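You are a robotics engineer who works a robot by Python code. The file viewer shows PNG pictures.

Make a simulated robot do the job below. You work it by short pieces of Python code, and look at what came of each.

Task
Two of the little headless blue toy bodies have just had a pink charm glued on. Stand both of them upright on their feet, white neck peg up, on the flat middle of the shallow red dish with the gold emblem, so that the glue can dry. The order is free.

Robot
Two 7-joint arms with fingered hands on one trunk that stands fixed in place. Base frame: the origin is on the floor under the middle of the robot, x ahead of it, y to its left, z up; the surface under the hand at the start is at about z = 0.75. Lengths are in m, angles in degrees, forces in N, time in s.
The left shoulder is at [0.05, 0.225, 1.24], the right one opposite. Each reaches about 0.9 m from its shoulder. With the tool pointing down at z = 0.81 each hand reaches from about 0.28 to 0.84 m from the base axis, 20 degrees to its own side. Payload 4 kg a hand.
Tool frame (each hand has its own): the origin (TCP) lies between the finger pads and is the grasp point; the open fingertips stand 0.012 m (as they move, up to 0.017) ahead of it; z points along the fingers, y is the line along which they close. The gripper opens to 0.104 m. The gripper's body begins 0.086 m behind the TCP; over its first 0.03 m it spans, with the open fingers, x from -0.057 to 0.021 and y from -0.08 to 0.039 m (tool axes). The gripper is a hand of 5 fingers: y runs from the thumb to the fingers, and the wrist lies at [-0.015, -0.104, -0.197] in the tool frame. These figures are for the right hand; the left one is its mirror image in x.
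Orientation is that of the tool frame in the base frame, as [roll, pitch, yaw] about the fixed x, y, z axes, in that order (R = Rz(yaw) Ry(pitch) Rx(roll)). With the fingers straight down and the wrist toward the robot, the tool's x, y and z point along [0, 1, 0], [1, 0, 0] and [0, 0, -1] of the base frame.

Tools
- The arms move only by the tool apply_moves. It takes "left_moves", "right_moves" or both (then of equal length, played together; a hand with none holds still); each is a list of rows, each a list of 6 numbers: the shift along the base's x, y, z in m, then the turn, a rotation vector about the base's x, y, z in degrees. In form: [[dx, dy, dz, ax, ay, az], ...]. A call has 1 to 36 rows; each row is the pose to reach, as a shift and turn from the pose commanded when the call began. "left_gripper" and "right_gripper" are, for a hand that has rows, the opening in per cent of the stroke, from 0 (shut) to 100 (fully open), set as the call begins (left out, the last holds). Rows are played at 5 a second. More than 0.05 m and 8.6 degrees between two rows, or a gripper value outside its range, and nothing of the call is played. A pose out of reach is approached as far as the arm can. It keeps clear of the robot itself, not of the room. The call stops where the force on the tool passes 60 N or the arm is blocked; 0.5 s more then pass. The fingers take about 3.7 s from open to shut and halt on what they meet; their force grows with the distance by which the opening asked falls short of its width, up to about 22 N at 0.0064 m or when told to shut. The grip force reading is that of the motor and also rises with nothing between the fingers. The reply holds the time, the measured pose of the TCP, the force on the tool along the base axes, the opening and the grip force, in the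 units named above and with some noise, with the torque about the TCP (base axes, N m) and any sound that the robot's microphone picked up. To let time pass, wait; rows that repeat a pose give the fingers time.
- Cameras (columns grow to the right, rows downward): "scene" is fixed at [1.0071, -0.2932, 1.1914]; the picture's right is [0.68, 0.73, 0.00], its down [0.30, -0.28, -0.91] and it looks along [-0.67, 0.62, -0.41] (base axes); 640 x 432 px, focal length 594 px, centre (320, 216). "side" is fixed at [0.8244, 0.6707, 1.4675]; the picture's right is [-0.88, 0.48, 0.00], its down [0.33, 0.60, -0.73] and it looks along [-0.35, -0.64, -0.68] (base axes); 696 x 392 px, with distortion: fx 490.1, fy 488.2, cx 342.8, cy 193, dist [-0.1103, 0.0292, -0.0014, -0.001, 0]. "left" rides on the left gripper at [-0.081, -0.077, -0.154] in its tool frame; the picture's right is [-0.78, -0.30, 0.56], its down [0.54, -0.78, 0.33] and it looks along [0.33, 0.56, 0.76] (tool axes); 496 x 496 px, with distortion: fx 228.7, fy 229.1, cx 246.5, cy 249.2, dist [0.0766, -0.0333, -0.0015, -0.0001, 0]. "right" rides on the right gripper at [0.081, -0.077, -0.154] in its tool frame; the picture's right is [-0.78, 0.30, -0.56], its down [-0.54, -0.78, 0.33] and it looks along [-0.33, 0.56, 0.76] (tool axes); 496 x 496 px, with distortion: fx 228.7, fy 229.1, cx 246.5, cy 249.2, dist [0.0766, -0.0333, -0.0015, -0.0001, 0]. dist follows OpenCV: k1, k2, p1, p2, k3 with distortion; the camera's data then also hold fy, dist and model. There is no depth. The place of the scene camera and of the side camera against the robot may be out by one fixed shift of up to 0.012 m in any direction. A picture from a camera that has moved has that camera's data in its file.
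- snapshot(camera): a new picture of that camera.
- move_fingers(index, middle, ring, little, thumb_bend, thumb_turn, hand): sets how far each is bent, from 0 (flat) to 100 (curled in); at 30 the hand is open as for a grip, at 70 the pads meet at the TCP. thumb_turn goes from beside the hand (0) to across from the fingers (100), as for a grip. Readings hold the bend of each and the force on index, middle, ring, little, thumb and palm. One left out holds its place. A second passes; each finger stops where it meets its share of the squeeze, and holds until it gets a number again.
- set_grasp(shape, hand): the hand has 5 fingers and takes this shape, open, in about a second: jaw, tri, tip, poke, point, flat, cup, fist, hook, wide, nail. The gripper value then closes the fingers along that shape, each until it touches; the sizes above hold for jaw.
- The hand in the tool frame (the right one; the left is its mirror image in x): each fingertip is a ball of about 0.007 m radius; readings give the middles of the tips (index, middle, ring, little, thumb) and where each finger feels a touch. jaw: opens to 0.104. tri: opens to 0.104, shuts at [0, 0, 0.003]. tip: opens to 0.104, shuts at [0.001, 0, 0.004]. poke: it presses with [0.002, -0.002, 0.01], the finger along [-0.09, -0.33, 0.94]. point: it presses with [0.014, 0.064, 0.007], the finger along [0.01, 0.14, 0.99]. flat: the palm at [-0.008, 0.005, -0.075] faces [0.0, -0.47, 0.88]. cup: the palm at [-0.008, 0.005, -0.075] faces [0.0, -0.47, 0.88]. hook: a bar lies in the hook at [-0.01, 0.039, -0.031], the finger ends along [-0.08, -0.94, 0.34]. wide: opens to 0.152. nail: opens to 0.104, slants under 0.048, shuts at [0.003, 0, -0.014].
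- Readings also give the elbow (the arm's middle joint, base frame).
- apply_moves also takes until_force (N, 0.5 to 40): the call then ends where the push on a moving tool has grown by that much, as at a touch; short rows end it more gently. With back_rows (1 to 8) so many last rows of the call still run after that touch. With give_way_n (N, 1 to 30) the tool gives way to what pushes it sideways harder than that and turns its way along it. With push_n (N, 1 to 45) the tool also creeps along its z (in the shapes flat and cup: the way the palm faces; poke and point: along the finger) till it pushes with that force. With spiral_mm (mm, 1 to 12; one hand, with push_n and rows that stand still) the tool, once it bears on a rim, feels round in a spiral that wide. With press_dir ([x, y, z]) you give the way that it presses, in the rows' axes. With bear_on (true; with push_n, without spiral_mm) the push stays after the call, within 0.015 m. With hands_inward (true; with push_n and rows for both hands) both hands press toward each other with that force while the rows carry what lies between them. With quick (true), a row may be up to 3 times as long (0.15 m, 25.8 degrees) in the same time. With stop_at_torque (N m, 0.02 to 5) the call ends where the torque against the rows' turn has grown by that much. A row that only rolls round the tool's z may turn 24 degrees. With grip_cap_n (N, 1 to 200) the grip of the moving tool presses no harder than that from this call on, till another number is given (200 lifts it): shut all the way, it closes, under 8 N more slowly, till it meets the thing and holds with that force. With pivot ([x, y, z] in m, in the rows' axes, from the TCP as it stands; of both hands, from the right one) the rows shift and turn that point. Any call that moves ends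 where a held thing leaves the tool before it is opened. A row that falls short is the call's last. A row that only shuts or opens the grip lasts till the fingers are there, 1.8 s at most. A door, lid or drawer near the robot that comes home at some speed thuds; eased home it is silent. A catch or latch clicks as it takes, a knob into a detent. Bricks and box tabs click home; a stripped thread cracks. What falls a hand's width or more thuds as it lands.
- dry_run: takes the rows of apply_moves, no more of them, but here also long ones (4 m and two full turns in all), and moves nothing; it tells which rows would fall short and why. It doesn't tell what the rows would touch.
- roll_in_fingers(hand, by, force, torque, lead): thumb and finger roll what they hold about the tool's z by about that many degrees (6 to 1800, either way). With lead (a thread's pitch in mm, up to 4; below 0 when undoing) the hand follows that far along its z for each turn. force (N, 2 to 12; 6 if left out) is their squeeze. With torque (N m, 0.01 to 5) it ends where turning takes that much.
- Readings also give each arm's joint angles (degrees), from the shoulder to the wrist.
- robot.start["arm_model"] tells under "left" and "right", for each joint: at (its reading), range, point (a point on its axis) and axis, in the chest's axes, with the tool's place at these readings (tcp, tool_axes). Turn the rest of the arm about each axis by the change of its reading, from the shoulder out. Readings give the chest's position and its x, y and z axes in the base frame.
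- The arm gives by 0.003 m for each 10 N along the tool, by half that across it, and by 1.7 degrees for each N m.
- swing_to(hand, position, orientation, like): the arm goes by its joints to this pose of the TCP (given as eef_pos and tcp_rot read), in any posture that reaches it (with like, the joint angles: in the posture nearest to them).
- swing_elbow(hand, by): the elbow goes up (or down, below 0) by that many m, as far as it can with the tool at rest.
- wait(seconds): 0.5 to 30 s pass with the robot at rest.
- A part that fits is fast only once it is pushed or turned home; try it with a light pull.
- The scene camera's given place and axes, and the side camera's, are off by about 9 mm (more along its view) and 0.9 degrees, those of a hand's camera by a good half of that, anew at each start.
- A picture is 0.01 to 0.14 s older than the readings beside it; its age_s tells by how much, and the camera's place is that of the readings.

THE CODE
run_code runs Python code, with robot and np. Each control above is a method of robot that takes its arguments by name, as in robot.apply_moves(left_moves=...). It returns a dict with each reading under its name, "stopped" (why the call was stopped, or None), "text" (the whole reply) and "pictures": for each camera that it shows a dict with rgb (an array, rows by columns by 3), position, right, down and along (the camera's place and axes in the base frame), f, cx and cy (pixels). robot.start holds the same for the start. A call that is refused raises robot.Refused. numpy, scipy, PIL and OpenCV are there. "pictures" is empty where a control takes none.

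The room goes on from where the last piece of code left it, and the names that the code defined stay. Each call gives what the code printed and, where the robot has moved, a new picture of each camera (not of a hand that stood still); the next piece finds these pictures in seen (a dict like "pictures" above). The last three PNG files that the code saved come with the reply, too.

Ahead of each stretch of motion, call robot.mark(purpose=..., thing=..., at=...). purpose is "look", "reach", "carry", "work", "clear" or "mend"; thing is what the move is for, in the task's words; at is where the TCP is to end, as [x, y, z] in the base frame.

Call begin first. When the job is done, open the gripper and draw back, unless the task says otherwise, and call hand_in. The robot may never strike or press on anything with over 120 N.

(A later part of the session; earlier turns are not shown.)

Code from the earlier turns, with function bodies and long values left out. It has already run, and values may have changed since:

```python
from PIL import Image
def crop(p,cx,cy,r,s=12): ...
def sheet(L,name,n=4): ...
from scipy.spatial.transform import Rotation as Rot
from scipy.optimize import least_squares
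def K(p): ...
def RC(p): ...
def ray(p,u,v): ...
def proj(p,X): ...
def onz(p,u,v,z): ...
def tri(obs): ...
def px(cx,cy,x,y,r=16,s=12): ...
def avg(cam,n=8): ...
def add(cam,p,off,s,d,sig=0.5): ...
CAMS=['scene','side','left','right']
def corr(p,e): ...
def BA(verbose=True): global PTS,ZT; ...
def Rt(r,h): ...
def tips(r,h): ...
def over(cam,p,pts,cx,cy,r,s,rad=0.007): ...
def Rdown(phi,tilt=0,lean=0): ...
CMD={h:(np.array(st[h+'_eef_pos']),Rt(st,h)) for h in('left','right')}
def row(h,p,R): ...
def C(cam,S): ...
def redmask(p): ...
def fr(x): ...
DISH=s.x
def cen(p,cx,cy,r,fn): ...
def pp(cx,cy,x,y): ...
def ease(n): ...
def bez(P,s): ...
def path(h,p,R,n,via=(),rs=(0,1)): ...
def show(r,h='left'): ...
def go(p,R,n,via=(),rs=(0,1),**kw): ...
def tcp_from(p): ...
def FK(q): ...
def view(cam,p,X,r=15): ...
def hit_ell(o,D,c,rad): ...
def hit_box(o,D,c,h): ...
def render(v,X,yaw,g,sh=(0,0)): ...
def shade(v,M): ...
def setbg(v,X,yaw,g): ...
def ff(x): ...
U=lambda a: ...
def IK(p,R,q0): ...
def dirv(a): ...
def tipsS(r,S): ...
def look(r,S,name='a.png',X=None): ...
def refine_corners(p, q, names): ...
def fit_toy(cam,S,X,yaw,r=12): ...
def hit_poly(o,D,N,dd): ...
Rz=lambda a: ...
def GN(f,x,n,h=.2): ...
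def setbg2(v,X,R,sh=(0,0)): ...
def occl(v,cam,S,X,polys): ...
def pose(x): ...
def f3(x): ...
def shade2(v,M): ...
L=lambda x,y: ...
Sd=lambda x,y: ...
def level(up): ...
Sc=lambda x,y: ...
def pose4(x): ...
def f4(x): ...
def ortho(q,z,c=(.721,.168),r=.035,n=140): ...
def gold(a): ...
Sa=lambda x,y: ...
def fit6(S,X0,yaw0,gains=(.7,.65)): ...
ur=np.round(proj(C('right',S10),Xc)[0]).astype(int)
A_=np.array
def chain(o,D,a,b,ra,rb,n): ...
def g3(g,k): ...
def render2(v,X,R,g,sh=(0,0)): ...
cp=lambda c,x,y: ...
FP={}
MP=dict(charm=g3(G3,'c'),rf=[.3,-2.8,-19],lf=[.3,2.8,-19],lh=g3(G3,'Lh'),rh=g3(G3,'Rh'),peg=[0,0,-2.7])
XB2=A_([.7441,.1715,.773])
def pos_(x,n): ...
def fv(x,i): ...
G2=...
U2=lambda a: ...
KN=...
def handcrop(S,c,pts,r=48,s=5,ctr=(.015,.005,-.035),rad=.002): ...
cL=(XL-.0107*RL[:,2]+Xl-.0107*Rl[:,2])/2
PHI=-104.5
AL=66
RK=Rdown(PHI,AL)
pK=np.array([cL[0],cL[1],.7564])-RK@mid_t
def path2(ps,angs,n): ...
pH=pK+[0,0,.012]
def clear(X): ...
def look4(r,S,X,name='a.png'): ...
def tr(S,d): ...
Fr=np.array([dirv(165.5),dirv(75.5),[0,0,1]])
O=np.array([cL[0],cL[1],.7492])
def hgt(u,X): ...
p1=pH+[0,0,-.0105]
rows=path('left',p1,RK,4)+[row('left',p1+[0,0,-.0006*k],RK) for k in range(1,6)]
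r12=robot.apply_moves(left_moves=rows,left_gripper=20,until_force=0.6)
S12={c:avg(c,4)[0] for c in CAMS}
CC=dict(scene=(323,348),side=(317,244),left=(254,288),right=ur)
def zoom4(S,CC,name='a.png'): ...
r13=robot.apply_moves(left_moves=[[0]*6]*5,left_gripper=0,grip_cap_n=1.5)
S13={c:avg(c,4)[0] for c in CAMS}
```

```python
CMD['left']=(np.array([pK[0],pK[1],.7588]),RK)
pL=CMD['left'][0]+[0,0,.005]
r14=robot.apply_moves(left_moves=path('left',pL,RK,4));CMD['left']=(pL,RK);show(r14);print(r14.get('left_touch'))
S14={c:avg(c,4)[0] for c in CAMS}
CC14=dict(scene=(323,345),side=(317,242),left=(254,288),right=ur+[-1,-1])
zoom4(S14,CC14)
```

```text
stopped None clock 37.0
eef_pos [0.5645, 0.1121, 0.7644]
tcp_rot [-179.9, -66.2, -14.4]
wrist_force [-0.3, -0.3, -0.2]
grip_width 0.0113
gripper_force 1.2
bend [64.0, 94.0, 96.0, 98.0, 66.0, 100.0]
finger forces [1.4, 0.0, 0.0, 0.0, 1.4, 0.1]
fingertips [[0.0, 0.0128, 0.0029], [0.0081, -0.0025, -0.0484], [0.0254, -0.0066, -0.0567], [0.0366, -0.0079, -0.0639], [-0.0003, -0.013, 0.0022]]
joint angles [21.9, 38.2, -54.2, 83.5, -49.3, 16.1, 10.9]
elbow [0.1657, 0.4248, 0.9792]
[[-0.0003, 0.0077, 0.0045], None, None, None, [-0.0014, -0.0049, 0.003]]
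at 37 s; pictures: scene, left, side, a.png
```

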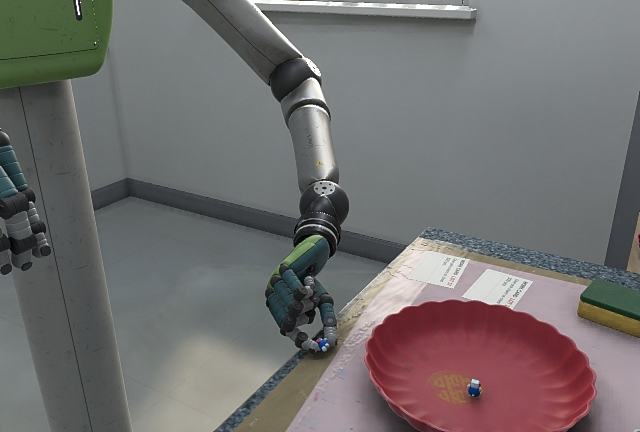

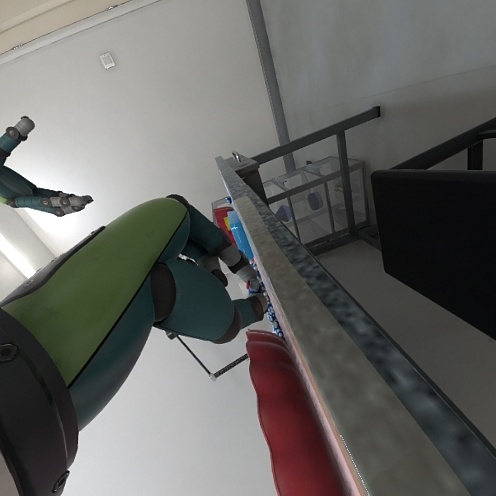

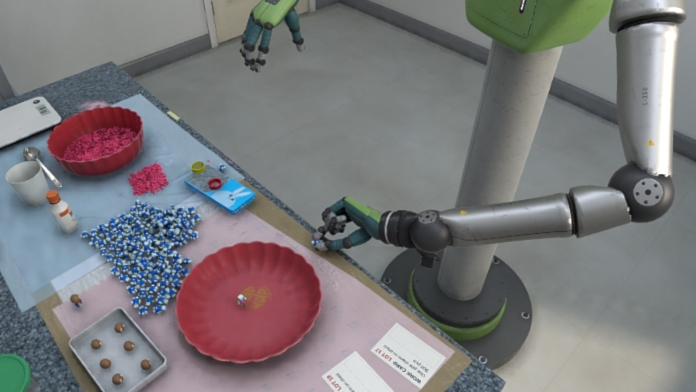

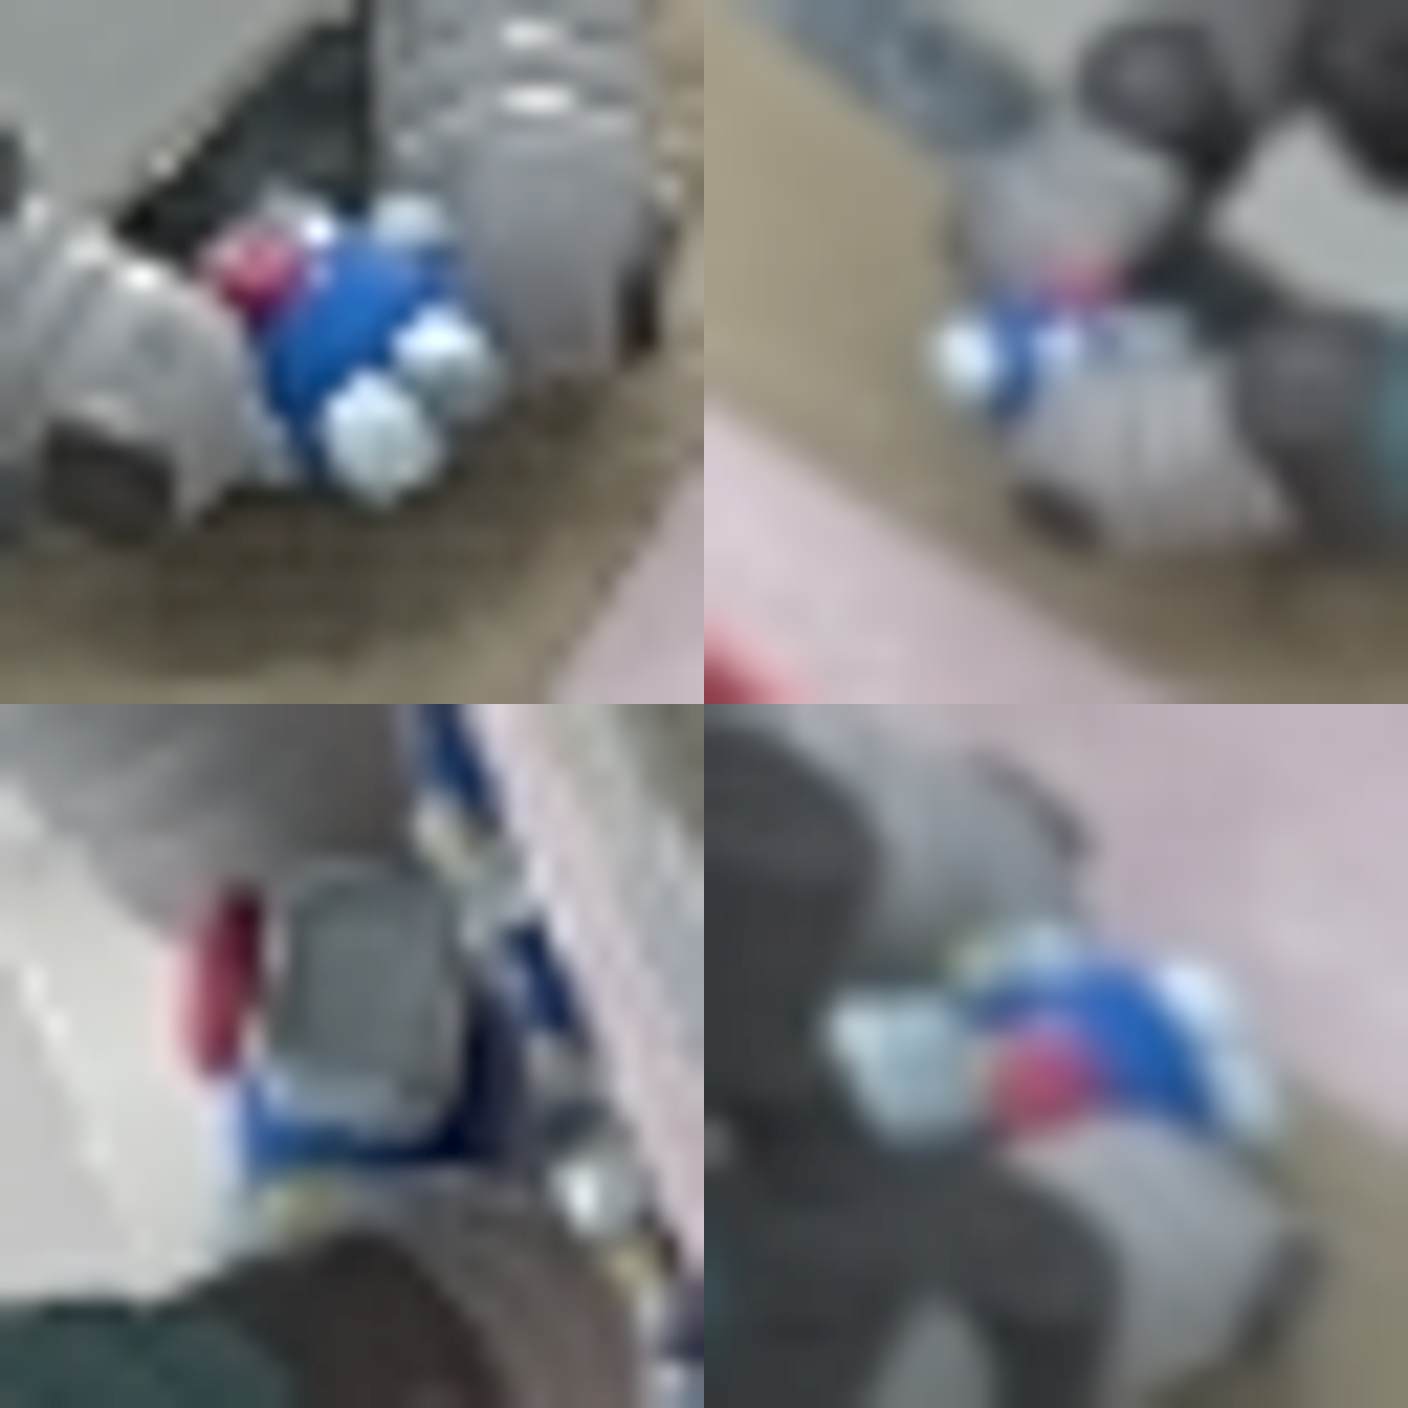

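```python
def kabsch(S,CCx,FE):
    W={n:tri([(C(c,S),*cp(CCx[c],*u)) for c,u in d.items()])[0] for n,d in FE.items()}
    Pm=A_([MP[n] for n in FE]);Pw=A_([W[n] for n in FE])*1e3
    Rk,e=Rot.align_vectors(Pw-Pw.mean(0),Pm-Pm.mean(0));Rk=Rk.as_matrix();X=(Pw.mean(0)-Rk@Pm.mean(0))/1e3
    a,b=tcp_from(S['left']);print('pts: up',Rk[:,2],'Fr',Fr@Rk[:,2],'tool',b.T@Rk[:,2],'top in tool',b.T@(X-a)*1e3,e);return X,Rk
MP.update(top=[0,0,0],rf=[.7,-2.8,-18.5],lf=[.7,2.8,-18.5],charm=[5.8,-1.9,-8.4],lh=[3.2,6.5,-10.8])
k13=kabsch(S13,CC,dict(charm=dict(scene=(240,297),side=(372,262),left=(215,285),right=(340,420)),rf=dict(scene=(360,455),right=(535,428)),lf=dict(scene=(435,388),right=(492,337)),lh=dict(scene=(400,252),left=(235,515),right=(335,290)),peg=dict(side=(445,325),left=(358,310),right=(215,415))))
k14=kabsch(S14,CC14,dict(charm=dict(scene=(255,268),side=(378,278),left=(220,282),right=(338,378)),rf=dict(scene=(380,435),right=(535,388)),lf=dict(scene=(447,362),right=(492,298)),lh=dict(scene=(410,222),side=(358,340),left=(237,515),right=(335,248)),peg=dict(side=(448,340),left=(362,308),right=(208,368))))
def fitN(S,X0,R0,cams,gains,ign=()):
    vv=[view(c,S[c],X0-.0105*R0[:,2]+[0,0,.01],16 if c=='left' else 13) for c in cams]
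    for v,g in zip(vv,gains): v['gain']=g;v['lam']=8
    ps=lambda x:(X0+x[:3]*1e-3,Rot.from_rotvec(x[3:6]*8,degrees=True).as_matrix()@R0)
    def f(x):
        X,R=ps(x);return np.concatenate([shade2(v,render2(v,X,R,G2,x[6+2*i:8+2*i]))[1] for i,v in enumerate(vv)]+[x[6:]/.4])
    x=np.zeros(6+2*len(vv))
    for k in range(4):
        for i,v in enumerate(vv): setbg2(v,*ps(x),x[6+2*i:8+2*i])
        x,c_,sd=GN(f,x,4)
    X,R=ps(x);a,b=tcp_from(S['left']);print('fit: up',R[:,2],'Fr',Fr@R[:,2],'tool',b.T@R[:,2],'top in tool',b.T@(X-a)*1e3,'feet',X-.0208*R[:,2])
    return X,R,[U(v['img']/v['gain']) for v in vv]+[U(shade2(v,render2(v,X,R,G2,x[6+2*i:8+2*i]))[0]/v['gain']) for i,v in enumerate(vv)]
f13=fitN(S13,*k13,CAMS,[.9,.9,.5,.9]);f14=fitN(S14,*k14,CAMS,[.9,.9,.5,.9]);sheet(f13[2]+f14[2],'a.png')
```

```text
pts: up [-0.9748  0.2229 -0.0001] Fr [ 0.9996 -0.0283 -0.0001] tool [-0.4038  0.0238 -0.9146] top in tool [-6.1467 -0.0781 -5.8504] 1.0168613527289205
pts: up [-0.9701  0.2402  0.0339] Fr [ 0.9994 -0.0104  0.0339] tool [-0.3736  0.0053 -0.9276] top in tool [-6.2726  0.1827 -5.6955] 1.2421502572096628
fit: up [-0.9704  0.2379 -0.0405] Fr [ 0.9991 -0.0127 -0.0405] tool [-0.4406  0.0083 -0.8978] top in tool [-5.9437  0.9524 -5.534 ] feet [0.5785 0.1068 0.7565]
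fit: up [-0.9346  0.2712  0.2303] Fr [0.9727 0.0286 0.2303] tool [-0.1832 -0.0342 -0.9825] top in tool [-6.5384 -1.5968 -6.7607] feet [0.577  0.1108 0.7565]
at 37 s; pictures: a.png
```

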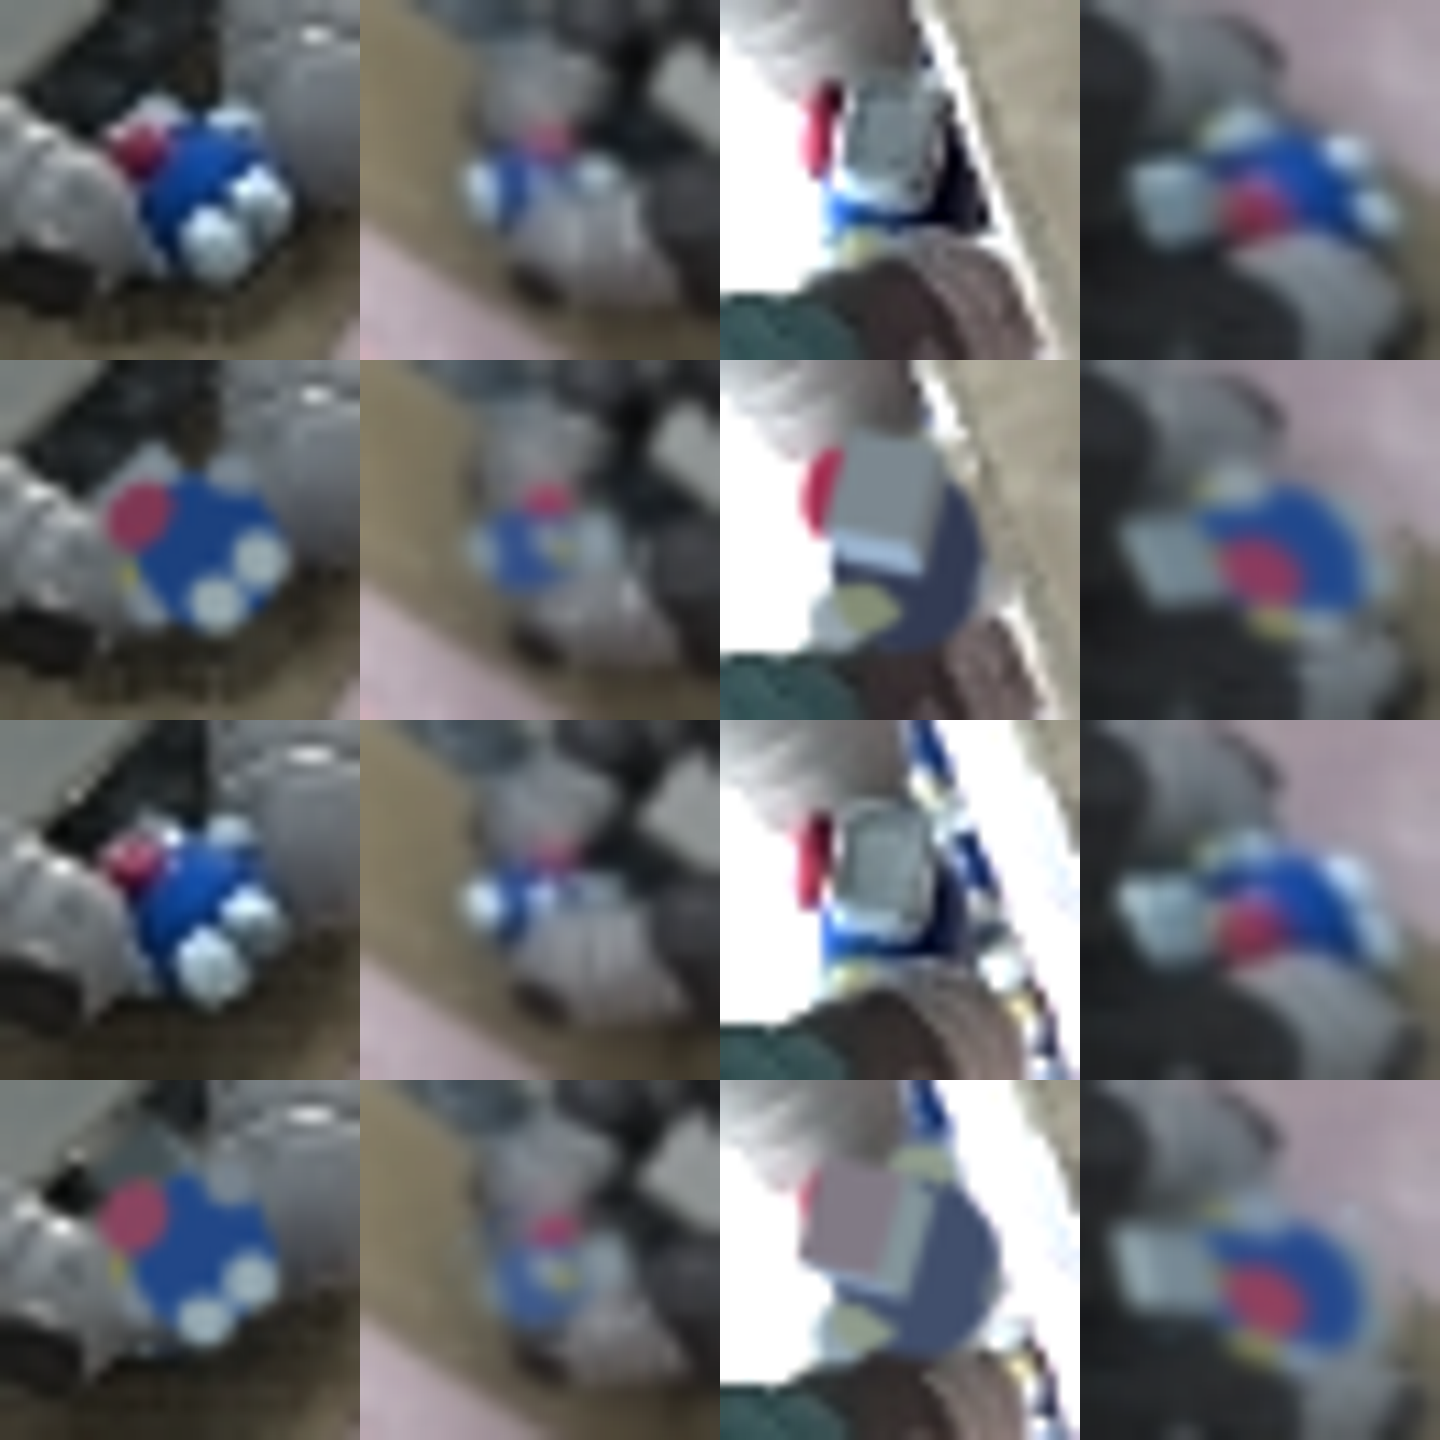

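```python
pE=np.array([.714,.205,.776]);s0=CMD['left'][0];AE=[35,-24,0]
for n in range(24,37):
    CP=path2([s0,s0+[0,0,.06],s0+[.02,.01,.10],pE+[0,0,.09],pE+[0,0,.05],pE],[[PHI,AL,0],[PHI+12,AL-14,0],[-58,12,0],[8,-20,0],[30,-24,0],AE],n)
    if max(np.degrees(Rot.from_matrix(CP[i+1][1]@CP[i][1].T).magnitude()) for i in range(n-1))<8.3: break
print(n)
def clear2(X):
    r=np.linalg.norm(X[:2]-DISH[:2]);return min(clear(X),np.hypot(r-.1213,X[2]-.788))
for nm,k in dict(KN,tip=[0,0,.012],cam=[-.087,-.087,-.169],wrist=[.015,-.104,-.197],th=[-.021,-.06,-.09],sidep=[.058,0,-.086]).items(): print(nm,round(min(clear2(p+R@k) for p,R in CP),3),end='; ')
rows=[row('left',*a) for a in CP];d=robot.dry_run(left_moves=rows)['text'];print(d);assert 'every row' in d
robot.mark(purpose='carry',thing='second blue toy body with a pink charm',at=[.714,.205,.765])
r15=robot.apply_moves(left_moves=rows);show(r15);print(r15.get('left_touch'))
CMD['left']=CP[-1] if not r15['stopped'] else (np.array(r15['left_eef_pos']),Rt(r15,'left'))
S15={c:avg(c,4)[0] for c in CAMS}
a,b=tcp_from(S15['left']);Xc=a+b@[-.002,0,.004]
CC15={c:np.round(proj(C(c,S15),Xc)[0]).astype(int) for c in CAMS};CC15['left']=(254,288);print(CC15)
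zoom4(S15,CC15)
```

```text
36
mDIP 0.044; mPIP 0.046; rDIP 0.052; rPIP 0.047; lDIP 0.044; lPIP 0.036; tip 0.014; cam 0.103; wrist 0.14; th 0.047; sidep 0.044; every row is in reach
left fingertips at the last pose, as now bent (base frame): [[0.726, 0.211, 0.772], [0.696, 0.226, 0.817], [0.683, 0.239, 0.818], [0.674, 0.25, 0.82], [0.705, 0.197, 0.773]]
stopped None clock 44.6
eef_pos [0.7148, 0.2058, 0.7772]
tcp_rot [-180.0, 24.0, 124.9]
wrist_force [0.0, -0.4, -0.8]
grip_width 0.0113
gripper_force 0.9
bend [64.0, 94.0, 96.0, 98.0, 66.0, 100.0]
finger forces [1.4, 0.0, 0.1, 0.0, 1.3, 0.0]
fingertips [[0.0, 0.0128, 0.0029], [0.0081, -0.0025, -0.0484], [0.0254, -0.0066, -0.0567], [0.0366, -0.0079, -0.0639], [-0.0003, -0.013, 0.0022]]
joint angles [66.0, 30.3, -99.4, 63.6, 30.6, -39.2, 113.8]
elbow [0.3335, 0.3869, 1.1095]
[[-0.0011, 0.007, 0.0042], None, None, None, [-0.0008, -0.0051, 0.0026]]
{'scene': array([469, 357]), 'side': array([262, 303]), 'left': (254, 288), 'right': array([92, 61])}
at 45 s; pictures: scene, left, side, a.png
```

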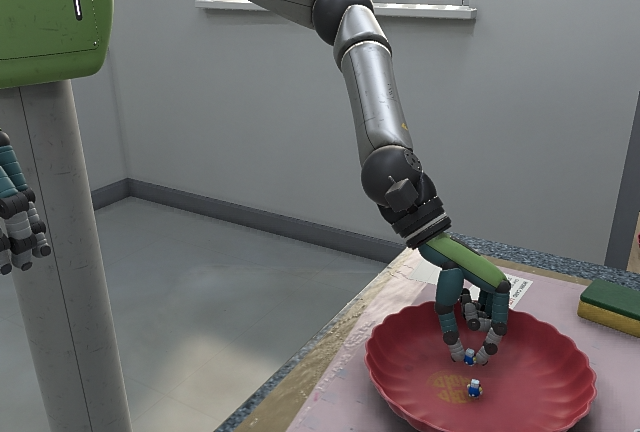

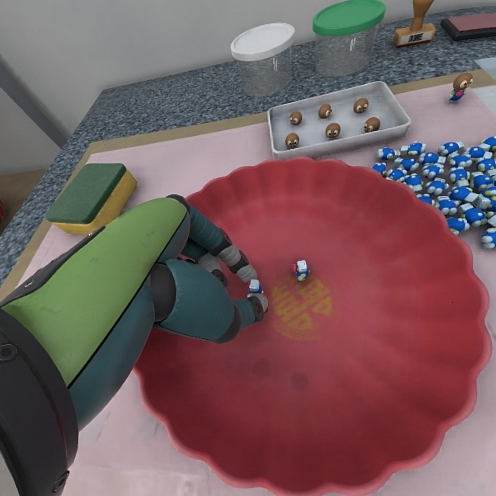

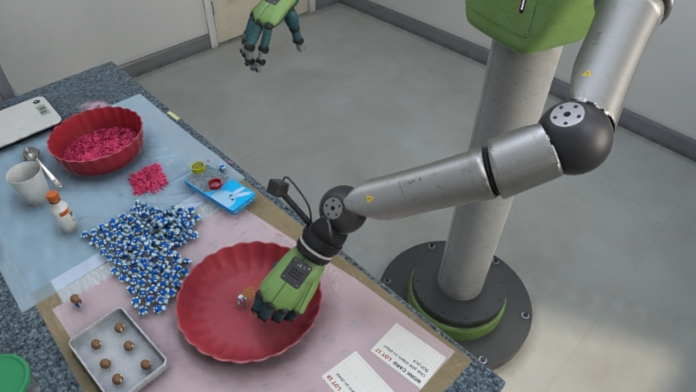

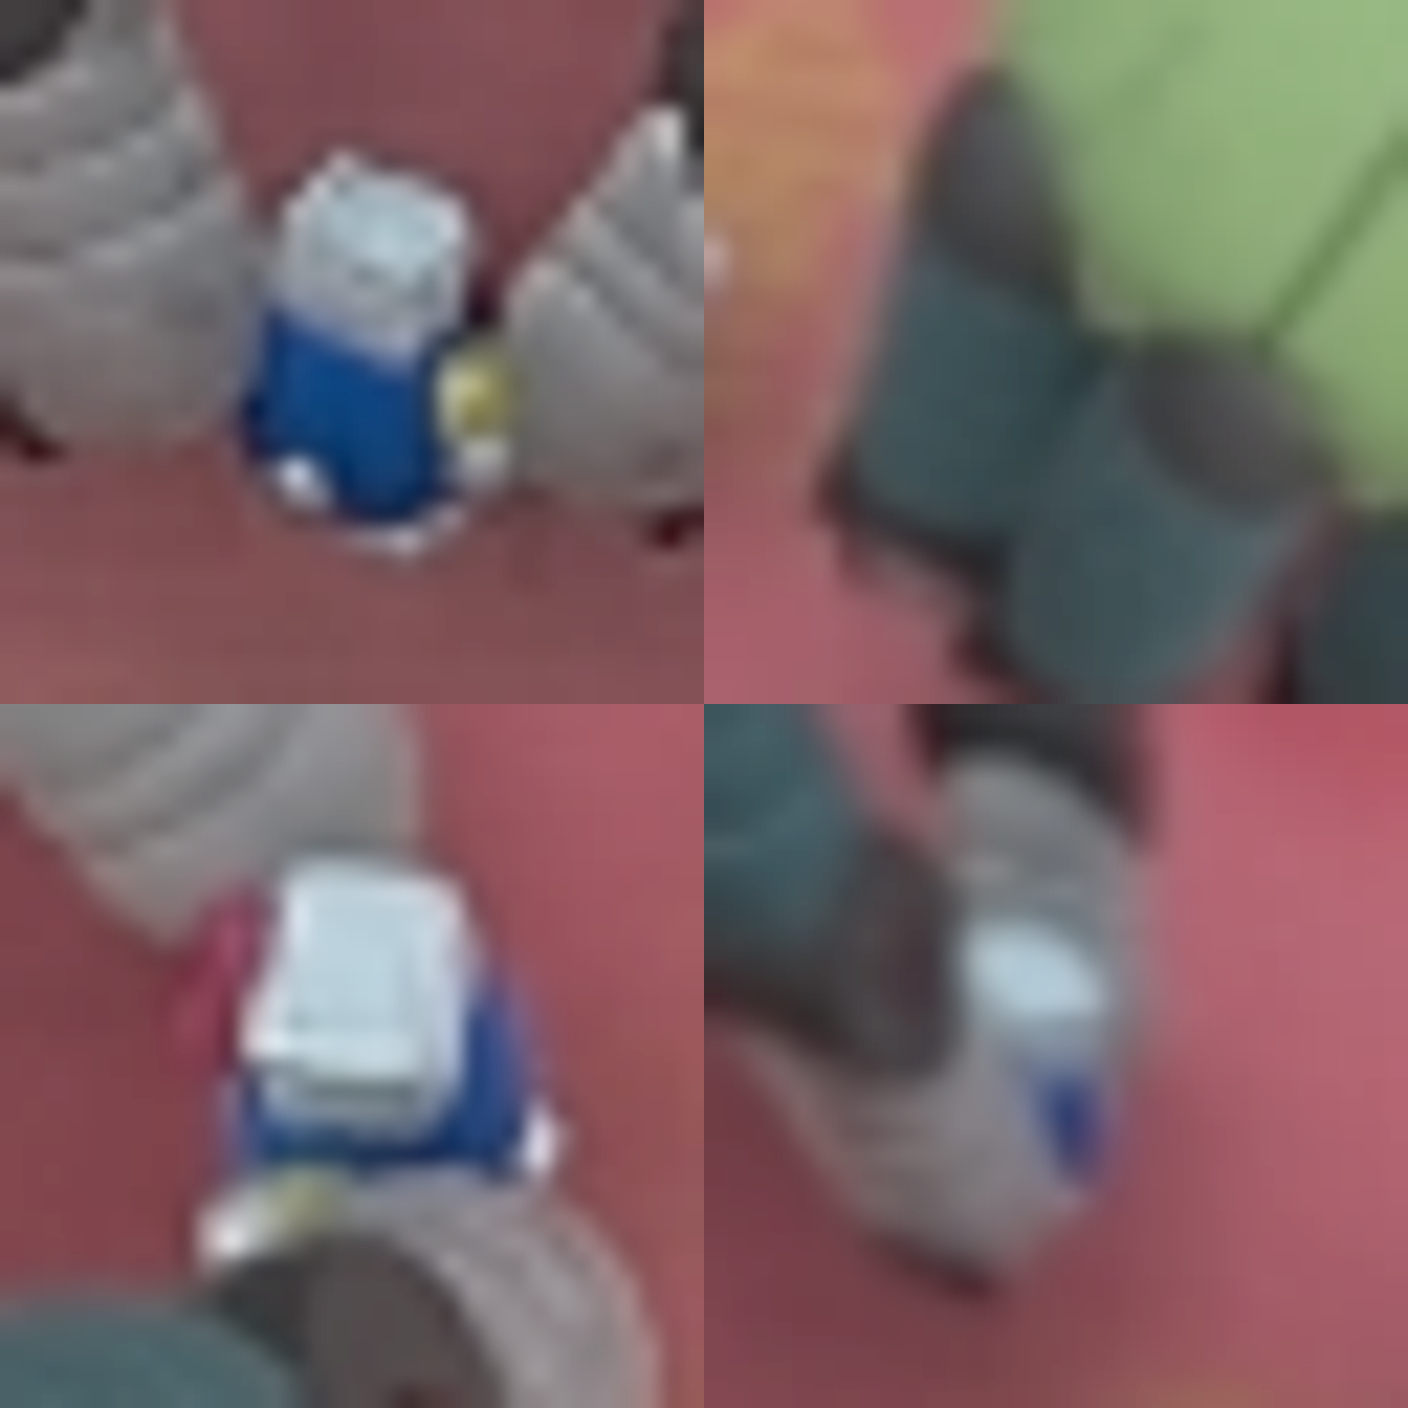

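```python
MP.update(tail=[-5.8,0,-14.1],rs=[0,-5.9,-8.6],rh=[.8,-6.9,-12.3],ls=[.5,5.2,-8.3])
FE=dict(top=dict(scene=(377,220),left=(355,268),right=(330,267)),tail=dict(scene=(298,480),left=(540,438)),charm=dict(left=(228,282)),lh=dict(left=(232,528)),ls=dict(left=(303,503)),rs=dict(scene=(478,390)),rh=dict(scene=(478,455)))
def pnp(S,CCx,FE,X0,yaw):
    ps=lambda x:(X0+x[:3]*1e-3,Rot.from_rotvec(x[3:6],degrees=True).as_matrix()@Rz(yaw))
    def f(x):
        X,R=ps(x);return np.concatenate([(proj(C(c,S),X+R@MP[n]*1e-3)[0]+x[6+2*CAMS.index(c):8+2*CAMS.index(c)]-cp(CCx[c],*u))/(.25 if n in('top','tail') else .6) for n,d in FE.items() for c,u in d.items()]+[x[6:]/.7])
    s=least_squares(f,np.zeros(14));X,R=ps(s.x);print(s.x[:6],np.sqrt(np.diag(np.linalg.inv(s.jac.T@s.jac)))[:6],s.fun.round(1),'up',R[:,2],'tool',CMD['left'][1].T@R[:,2],'feet',X-.021*R[:,2]);return X,R
X15,R15=pnp(S15,CC15,FE,a+b@[-.006,0,-.006],97)
f15=fitN(S15,X15,R15,['scene','left'],[.9,.9]);sheet(f15[2],'a.png')
```

```text
[ 0.0321  0.1948 -2.0111  4.9179  0.8068 -4.9076] [0.4789 0.5972 0.8728 1.0615 1.2209 2.1145] [-0.5 -0.8 -0.8 -0.2  0.6 -0.2  0.5  0.9 -0.7  1.2  0.2 -0.6  1.2  0.   1.5 -1.2 -0.9  0.3  0.8 -0.4  0.3 -0.3 -0.  -0.   0.7 -0.6 -1.7  0.5] up [ 0.0104 -0.0862  0.9962] tool [-0.4752 -0.041  -0.8789] feet [0.7162 0.204  0.761 ]
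fit: up [ 0.0096 -0.0837  0.9964] Fr [-0.0303 -0.0787  0.9964] tool [-0.4736 -0.042  -0.8797] top in tool [-3.3102  2.4865 -3.245 ] feet [0.7174 0.2062 0.7595]
at 45 s; pictures: a.png
```

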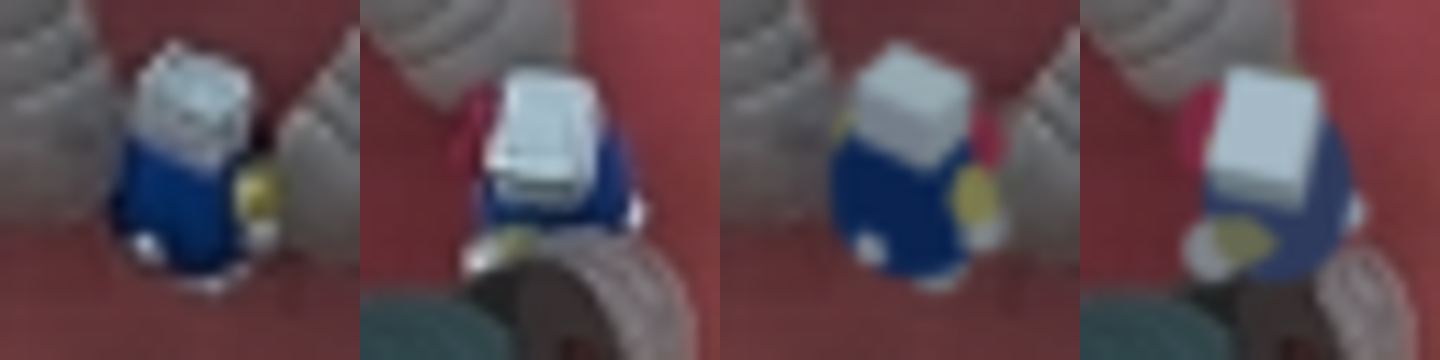

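```python
CCb={c:np.round(proj(C(c,S15),XB2-[0,0,.01])[0]).astype(int) for c in CAMS};zoom4(S15,CCb)
fb=fitN(S15,XB2,Rz(112),['scene','left'],[.9,.9])
```

```text
fit: up [-0.0021  0.0158  0.9999] Fr [0.006  0.0148 0.9999] tool [-0.3943  0.0051 -0.919 ] top in tool [-40.5676   5.0482  19.0764] feet [0.7443 0.1702 0.7543]
at 45 s; pictures: a.png
```

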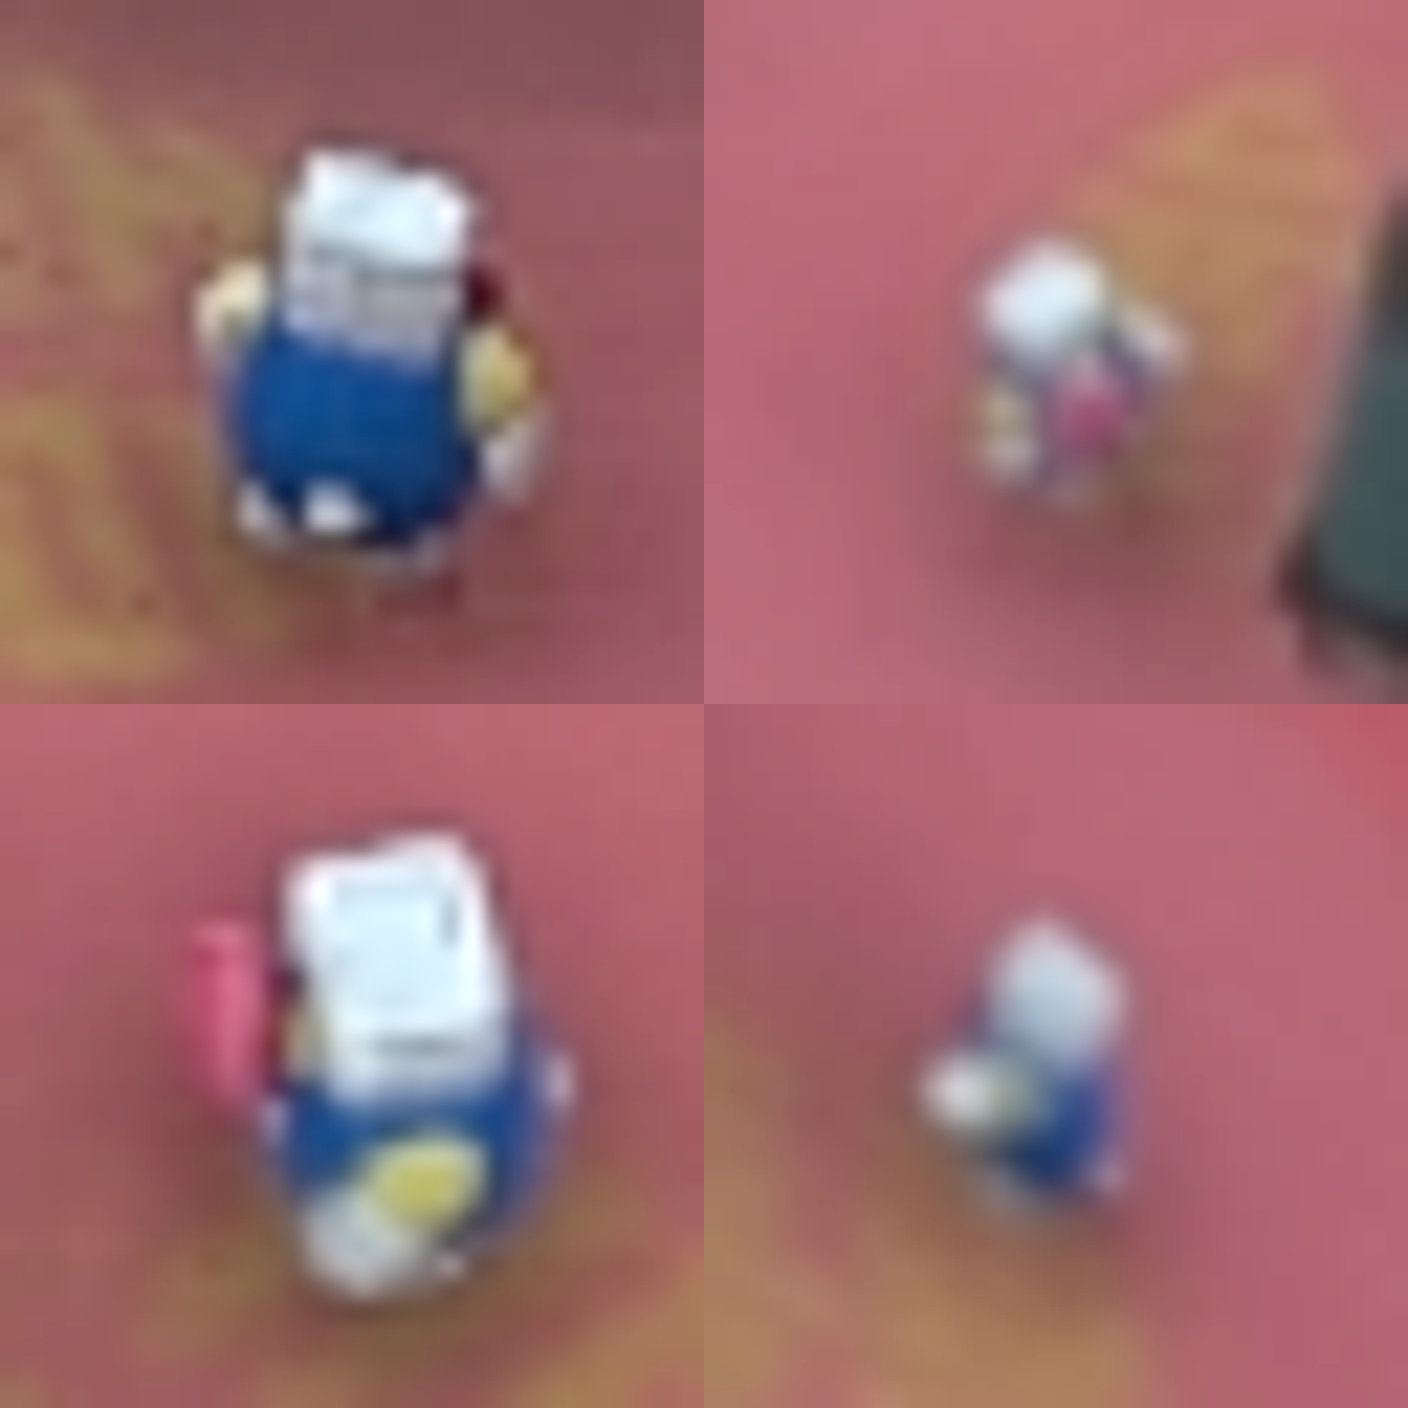

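```python
up=np.array([.009,-.075,1]);up/=np.linalg.norm(up);RE=Rot.from_rotvec(np.cross(up,[0,0,1])).as_matrix()@CMD['left'][1]
p1=pE+[0,0,-.008];rows=path('left',p1,RE,4)+[row('left',p1+[0,0,-.0006*k],RE) for k in range(1,11)]
r16=robot.apply_moves(left_moves=rows,until_force=0.6);show(r16);print(r16.get('left_touch'))
CMD['left']=(np.array([pE[0],pE[1],r16['left_eef_pos'][2]]),RE)
S16={c:avg(c,4)[0] for c in CAMS}
a,b=tcp_from(S16['left']);Xc=a+b@[-.002,0,.004];print(a)
CC16={c:np.round(proj(C(c,S16),Xc)[0]).astype(int) for c in CAMS};CC16['left']=(254,288);print(CC16)
zoom4(S16,CC16);look(r16,S16,'b.png')
```

```text
stopped stopped in row 7 (left hand): the force on the tool changed by as much as was asked; the commanded pose now lies on the row's line, as far along as the tool got clock 46.4
eef_pos [0.7145, 0.2069, 0.7666]
tcp_rot [-177.9, 27.7, 125.7]
wrist_force [0.5, -0.6, -0.4]
grip_width 0.0113
gripper_force 2.2
bend [65.0, 94.0, 96.0, 98.0, 66.0, 100.0]
finger forces [1.5, 0.0, 0.0, 0.1, 1.4, 0.1]
fingertips [[0.0, 0.0128, 0.0029], [0.0081, -0.0025, -0.0484], [0.0254, -0.0066, -0.0567], [0.0366, -0.0079, -0.0639], [-0.0003, -0.013, 0.0022]]
joint angles [64.0, 30.6, -97.9, 61.7, 30.6, -34.2, 114.7]
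elbow [0.3265, 0.3889, 1.1012]
[[-0.0018, 0.0065, 0.0044], None, None, None, [-0.0014, -0.0044, 0.0029]]
[0.7148 0.2043 0.7678]
{'scene': array([468, 363]), 'side': array([262, 305]), 'left': (254, 288), 'right': array([92, 66])}
tcp [0.7148 0.2043 0.7678] cmd [0.714  0.205  0.7666] fk [0.7148 0.2053 0.7676]
at 46 s; pictures: scene, left, side, a.png, b.png
```

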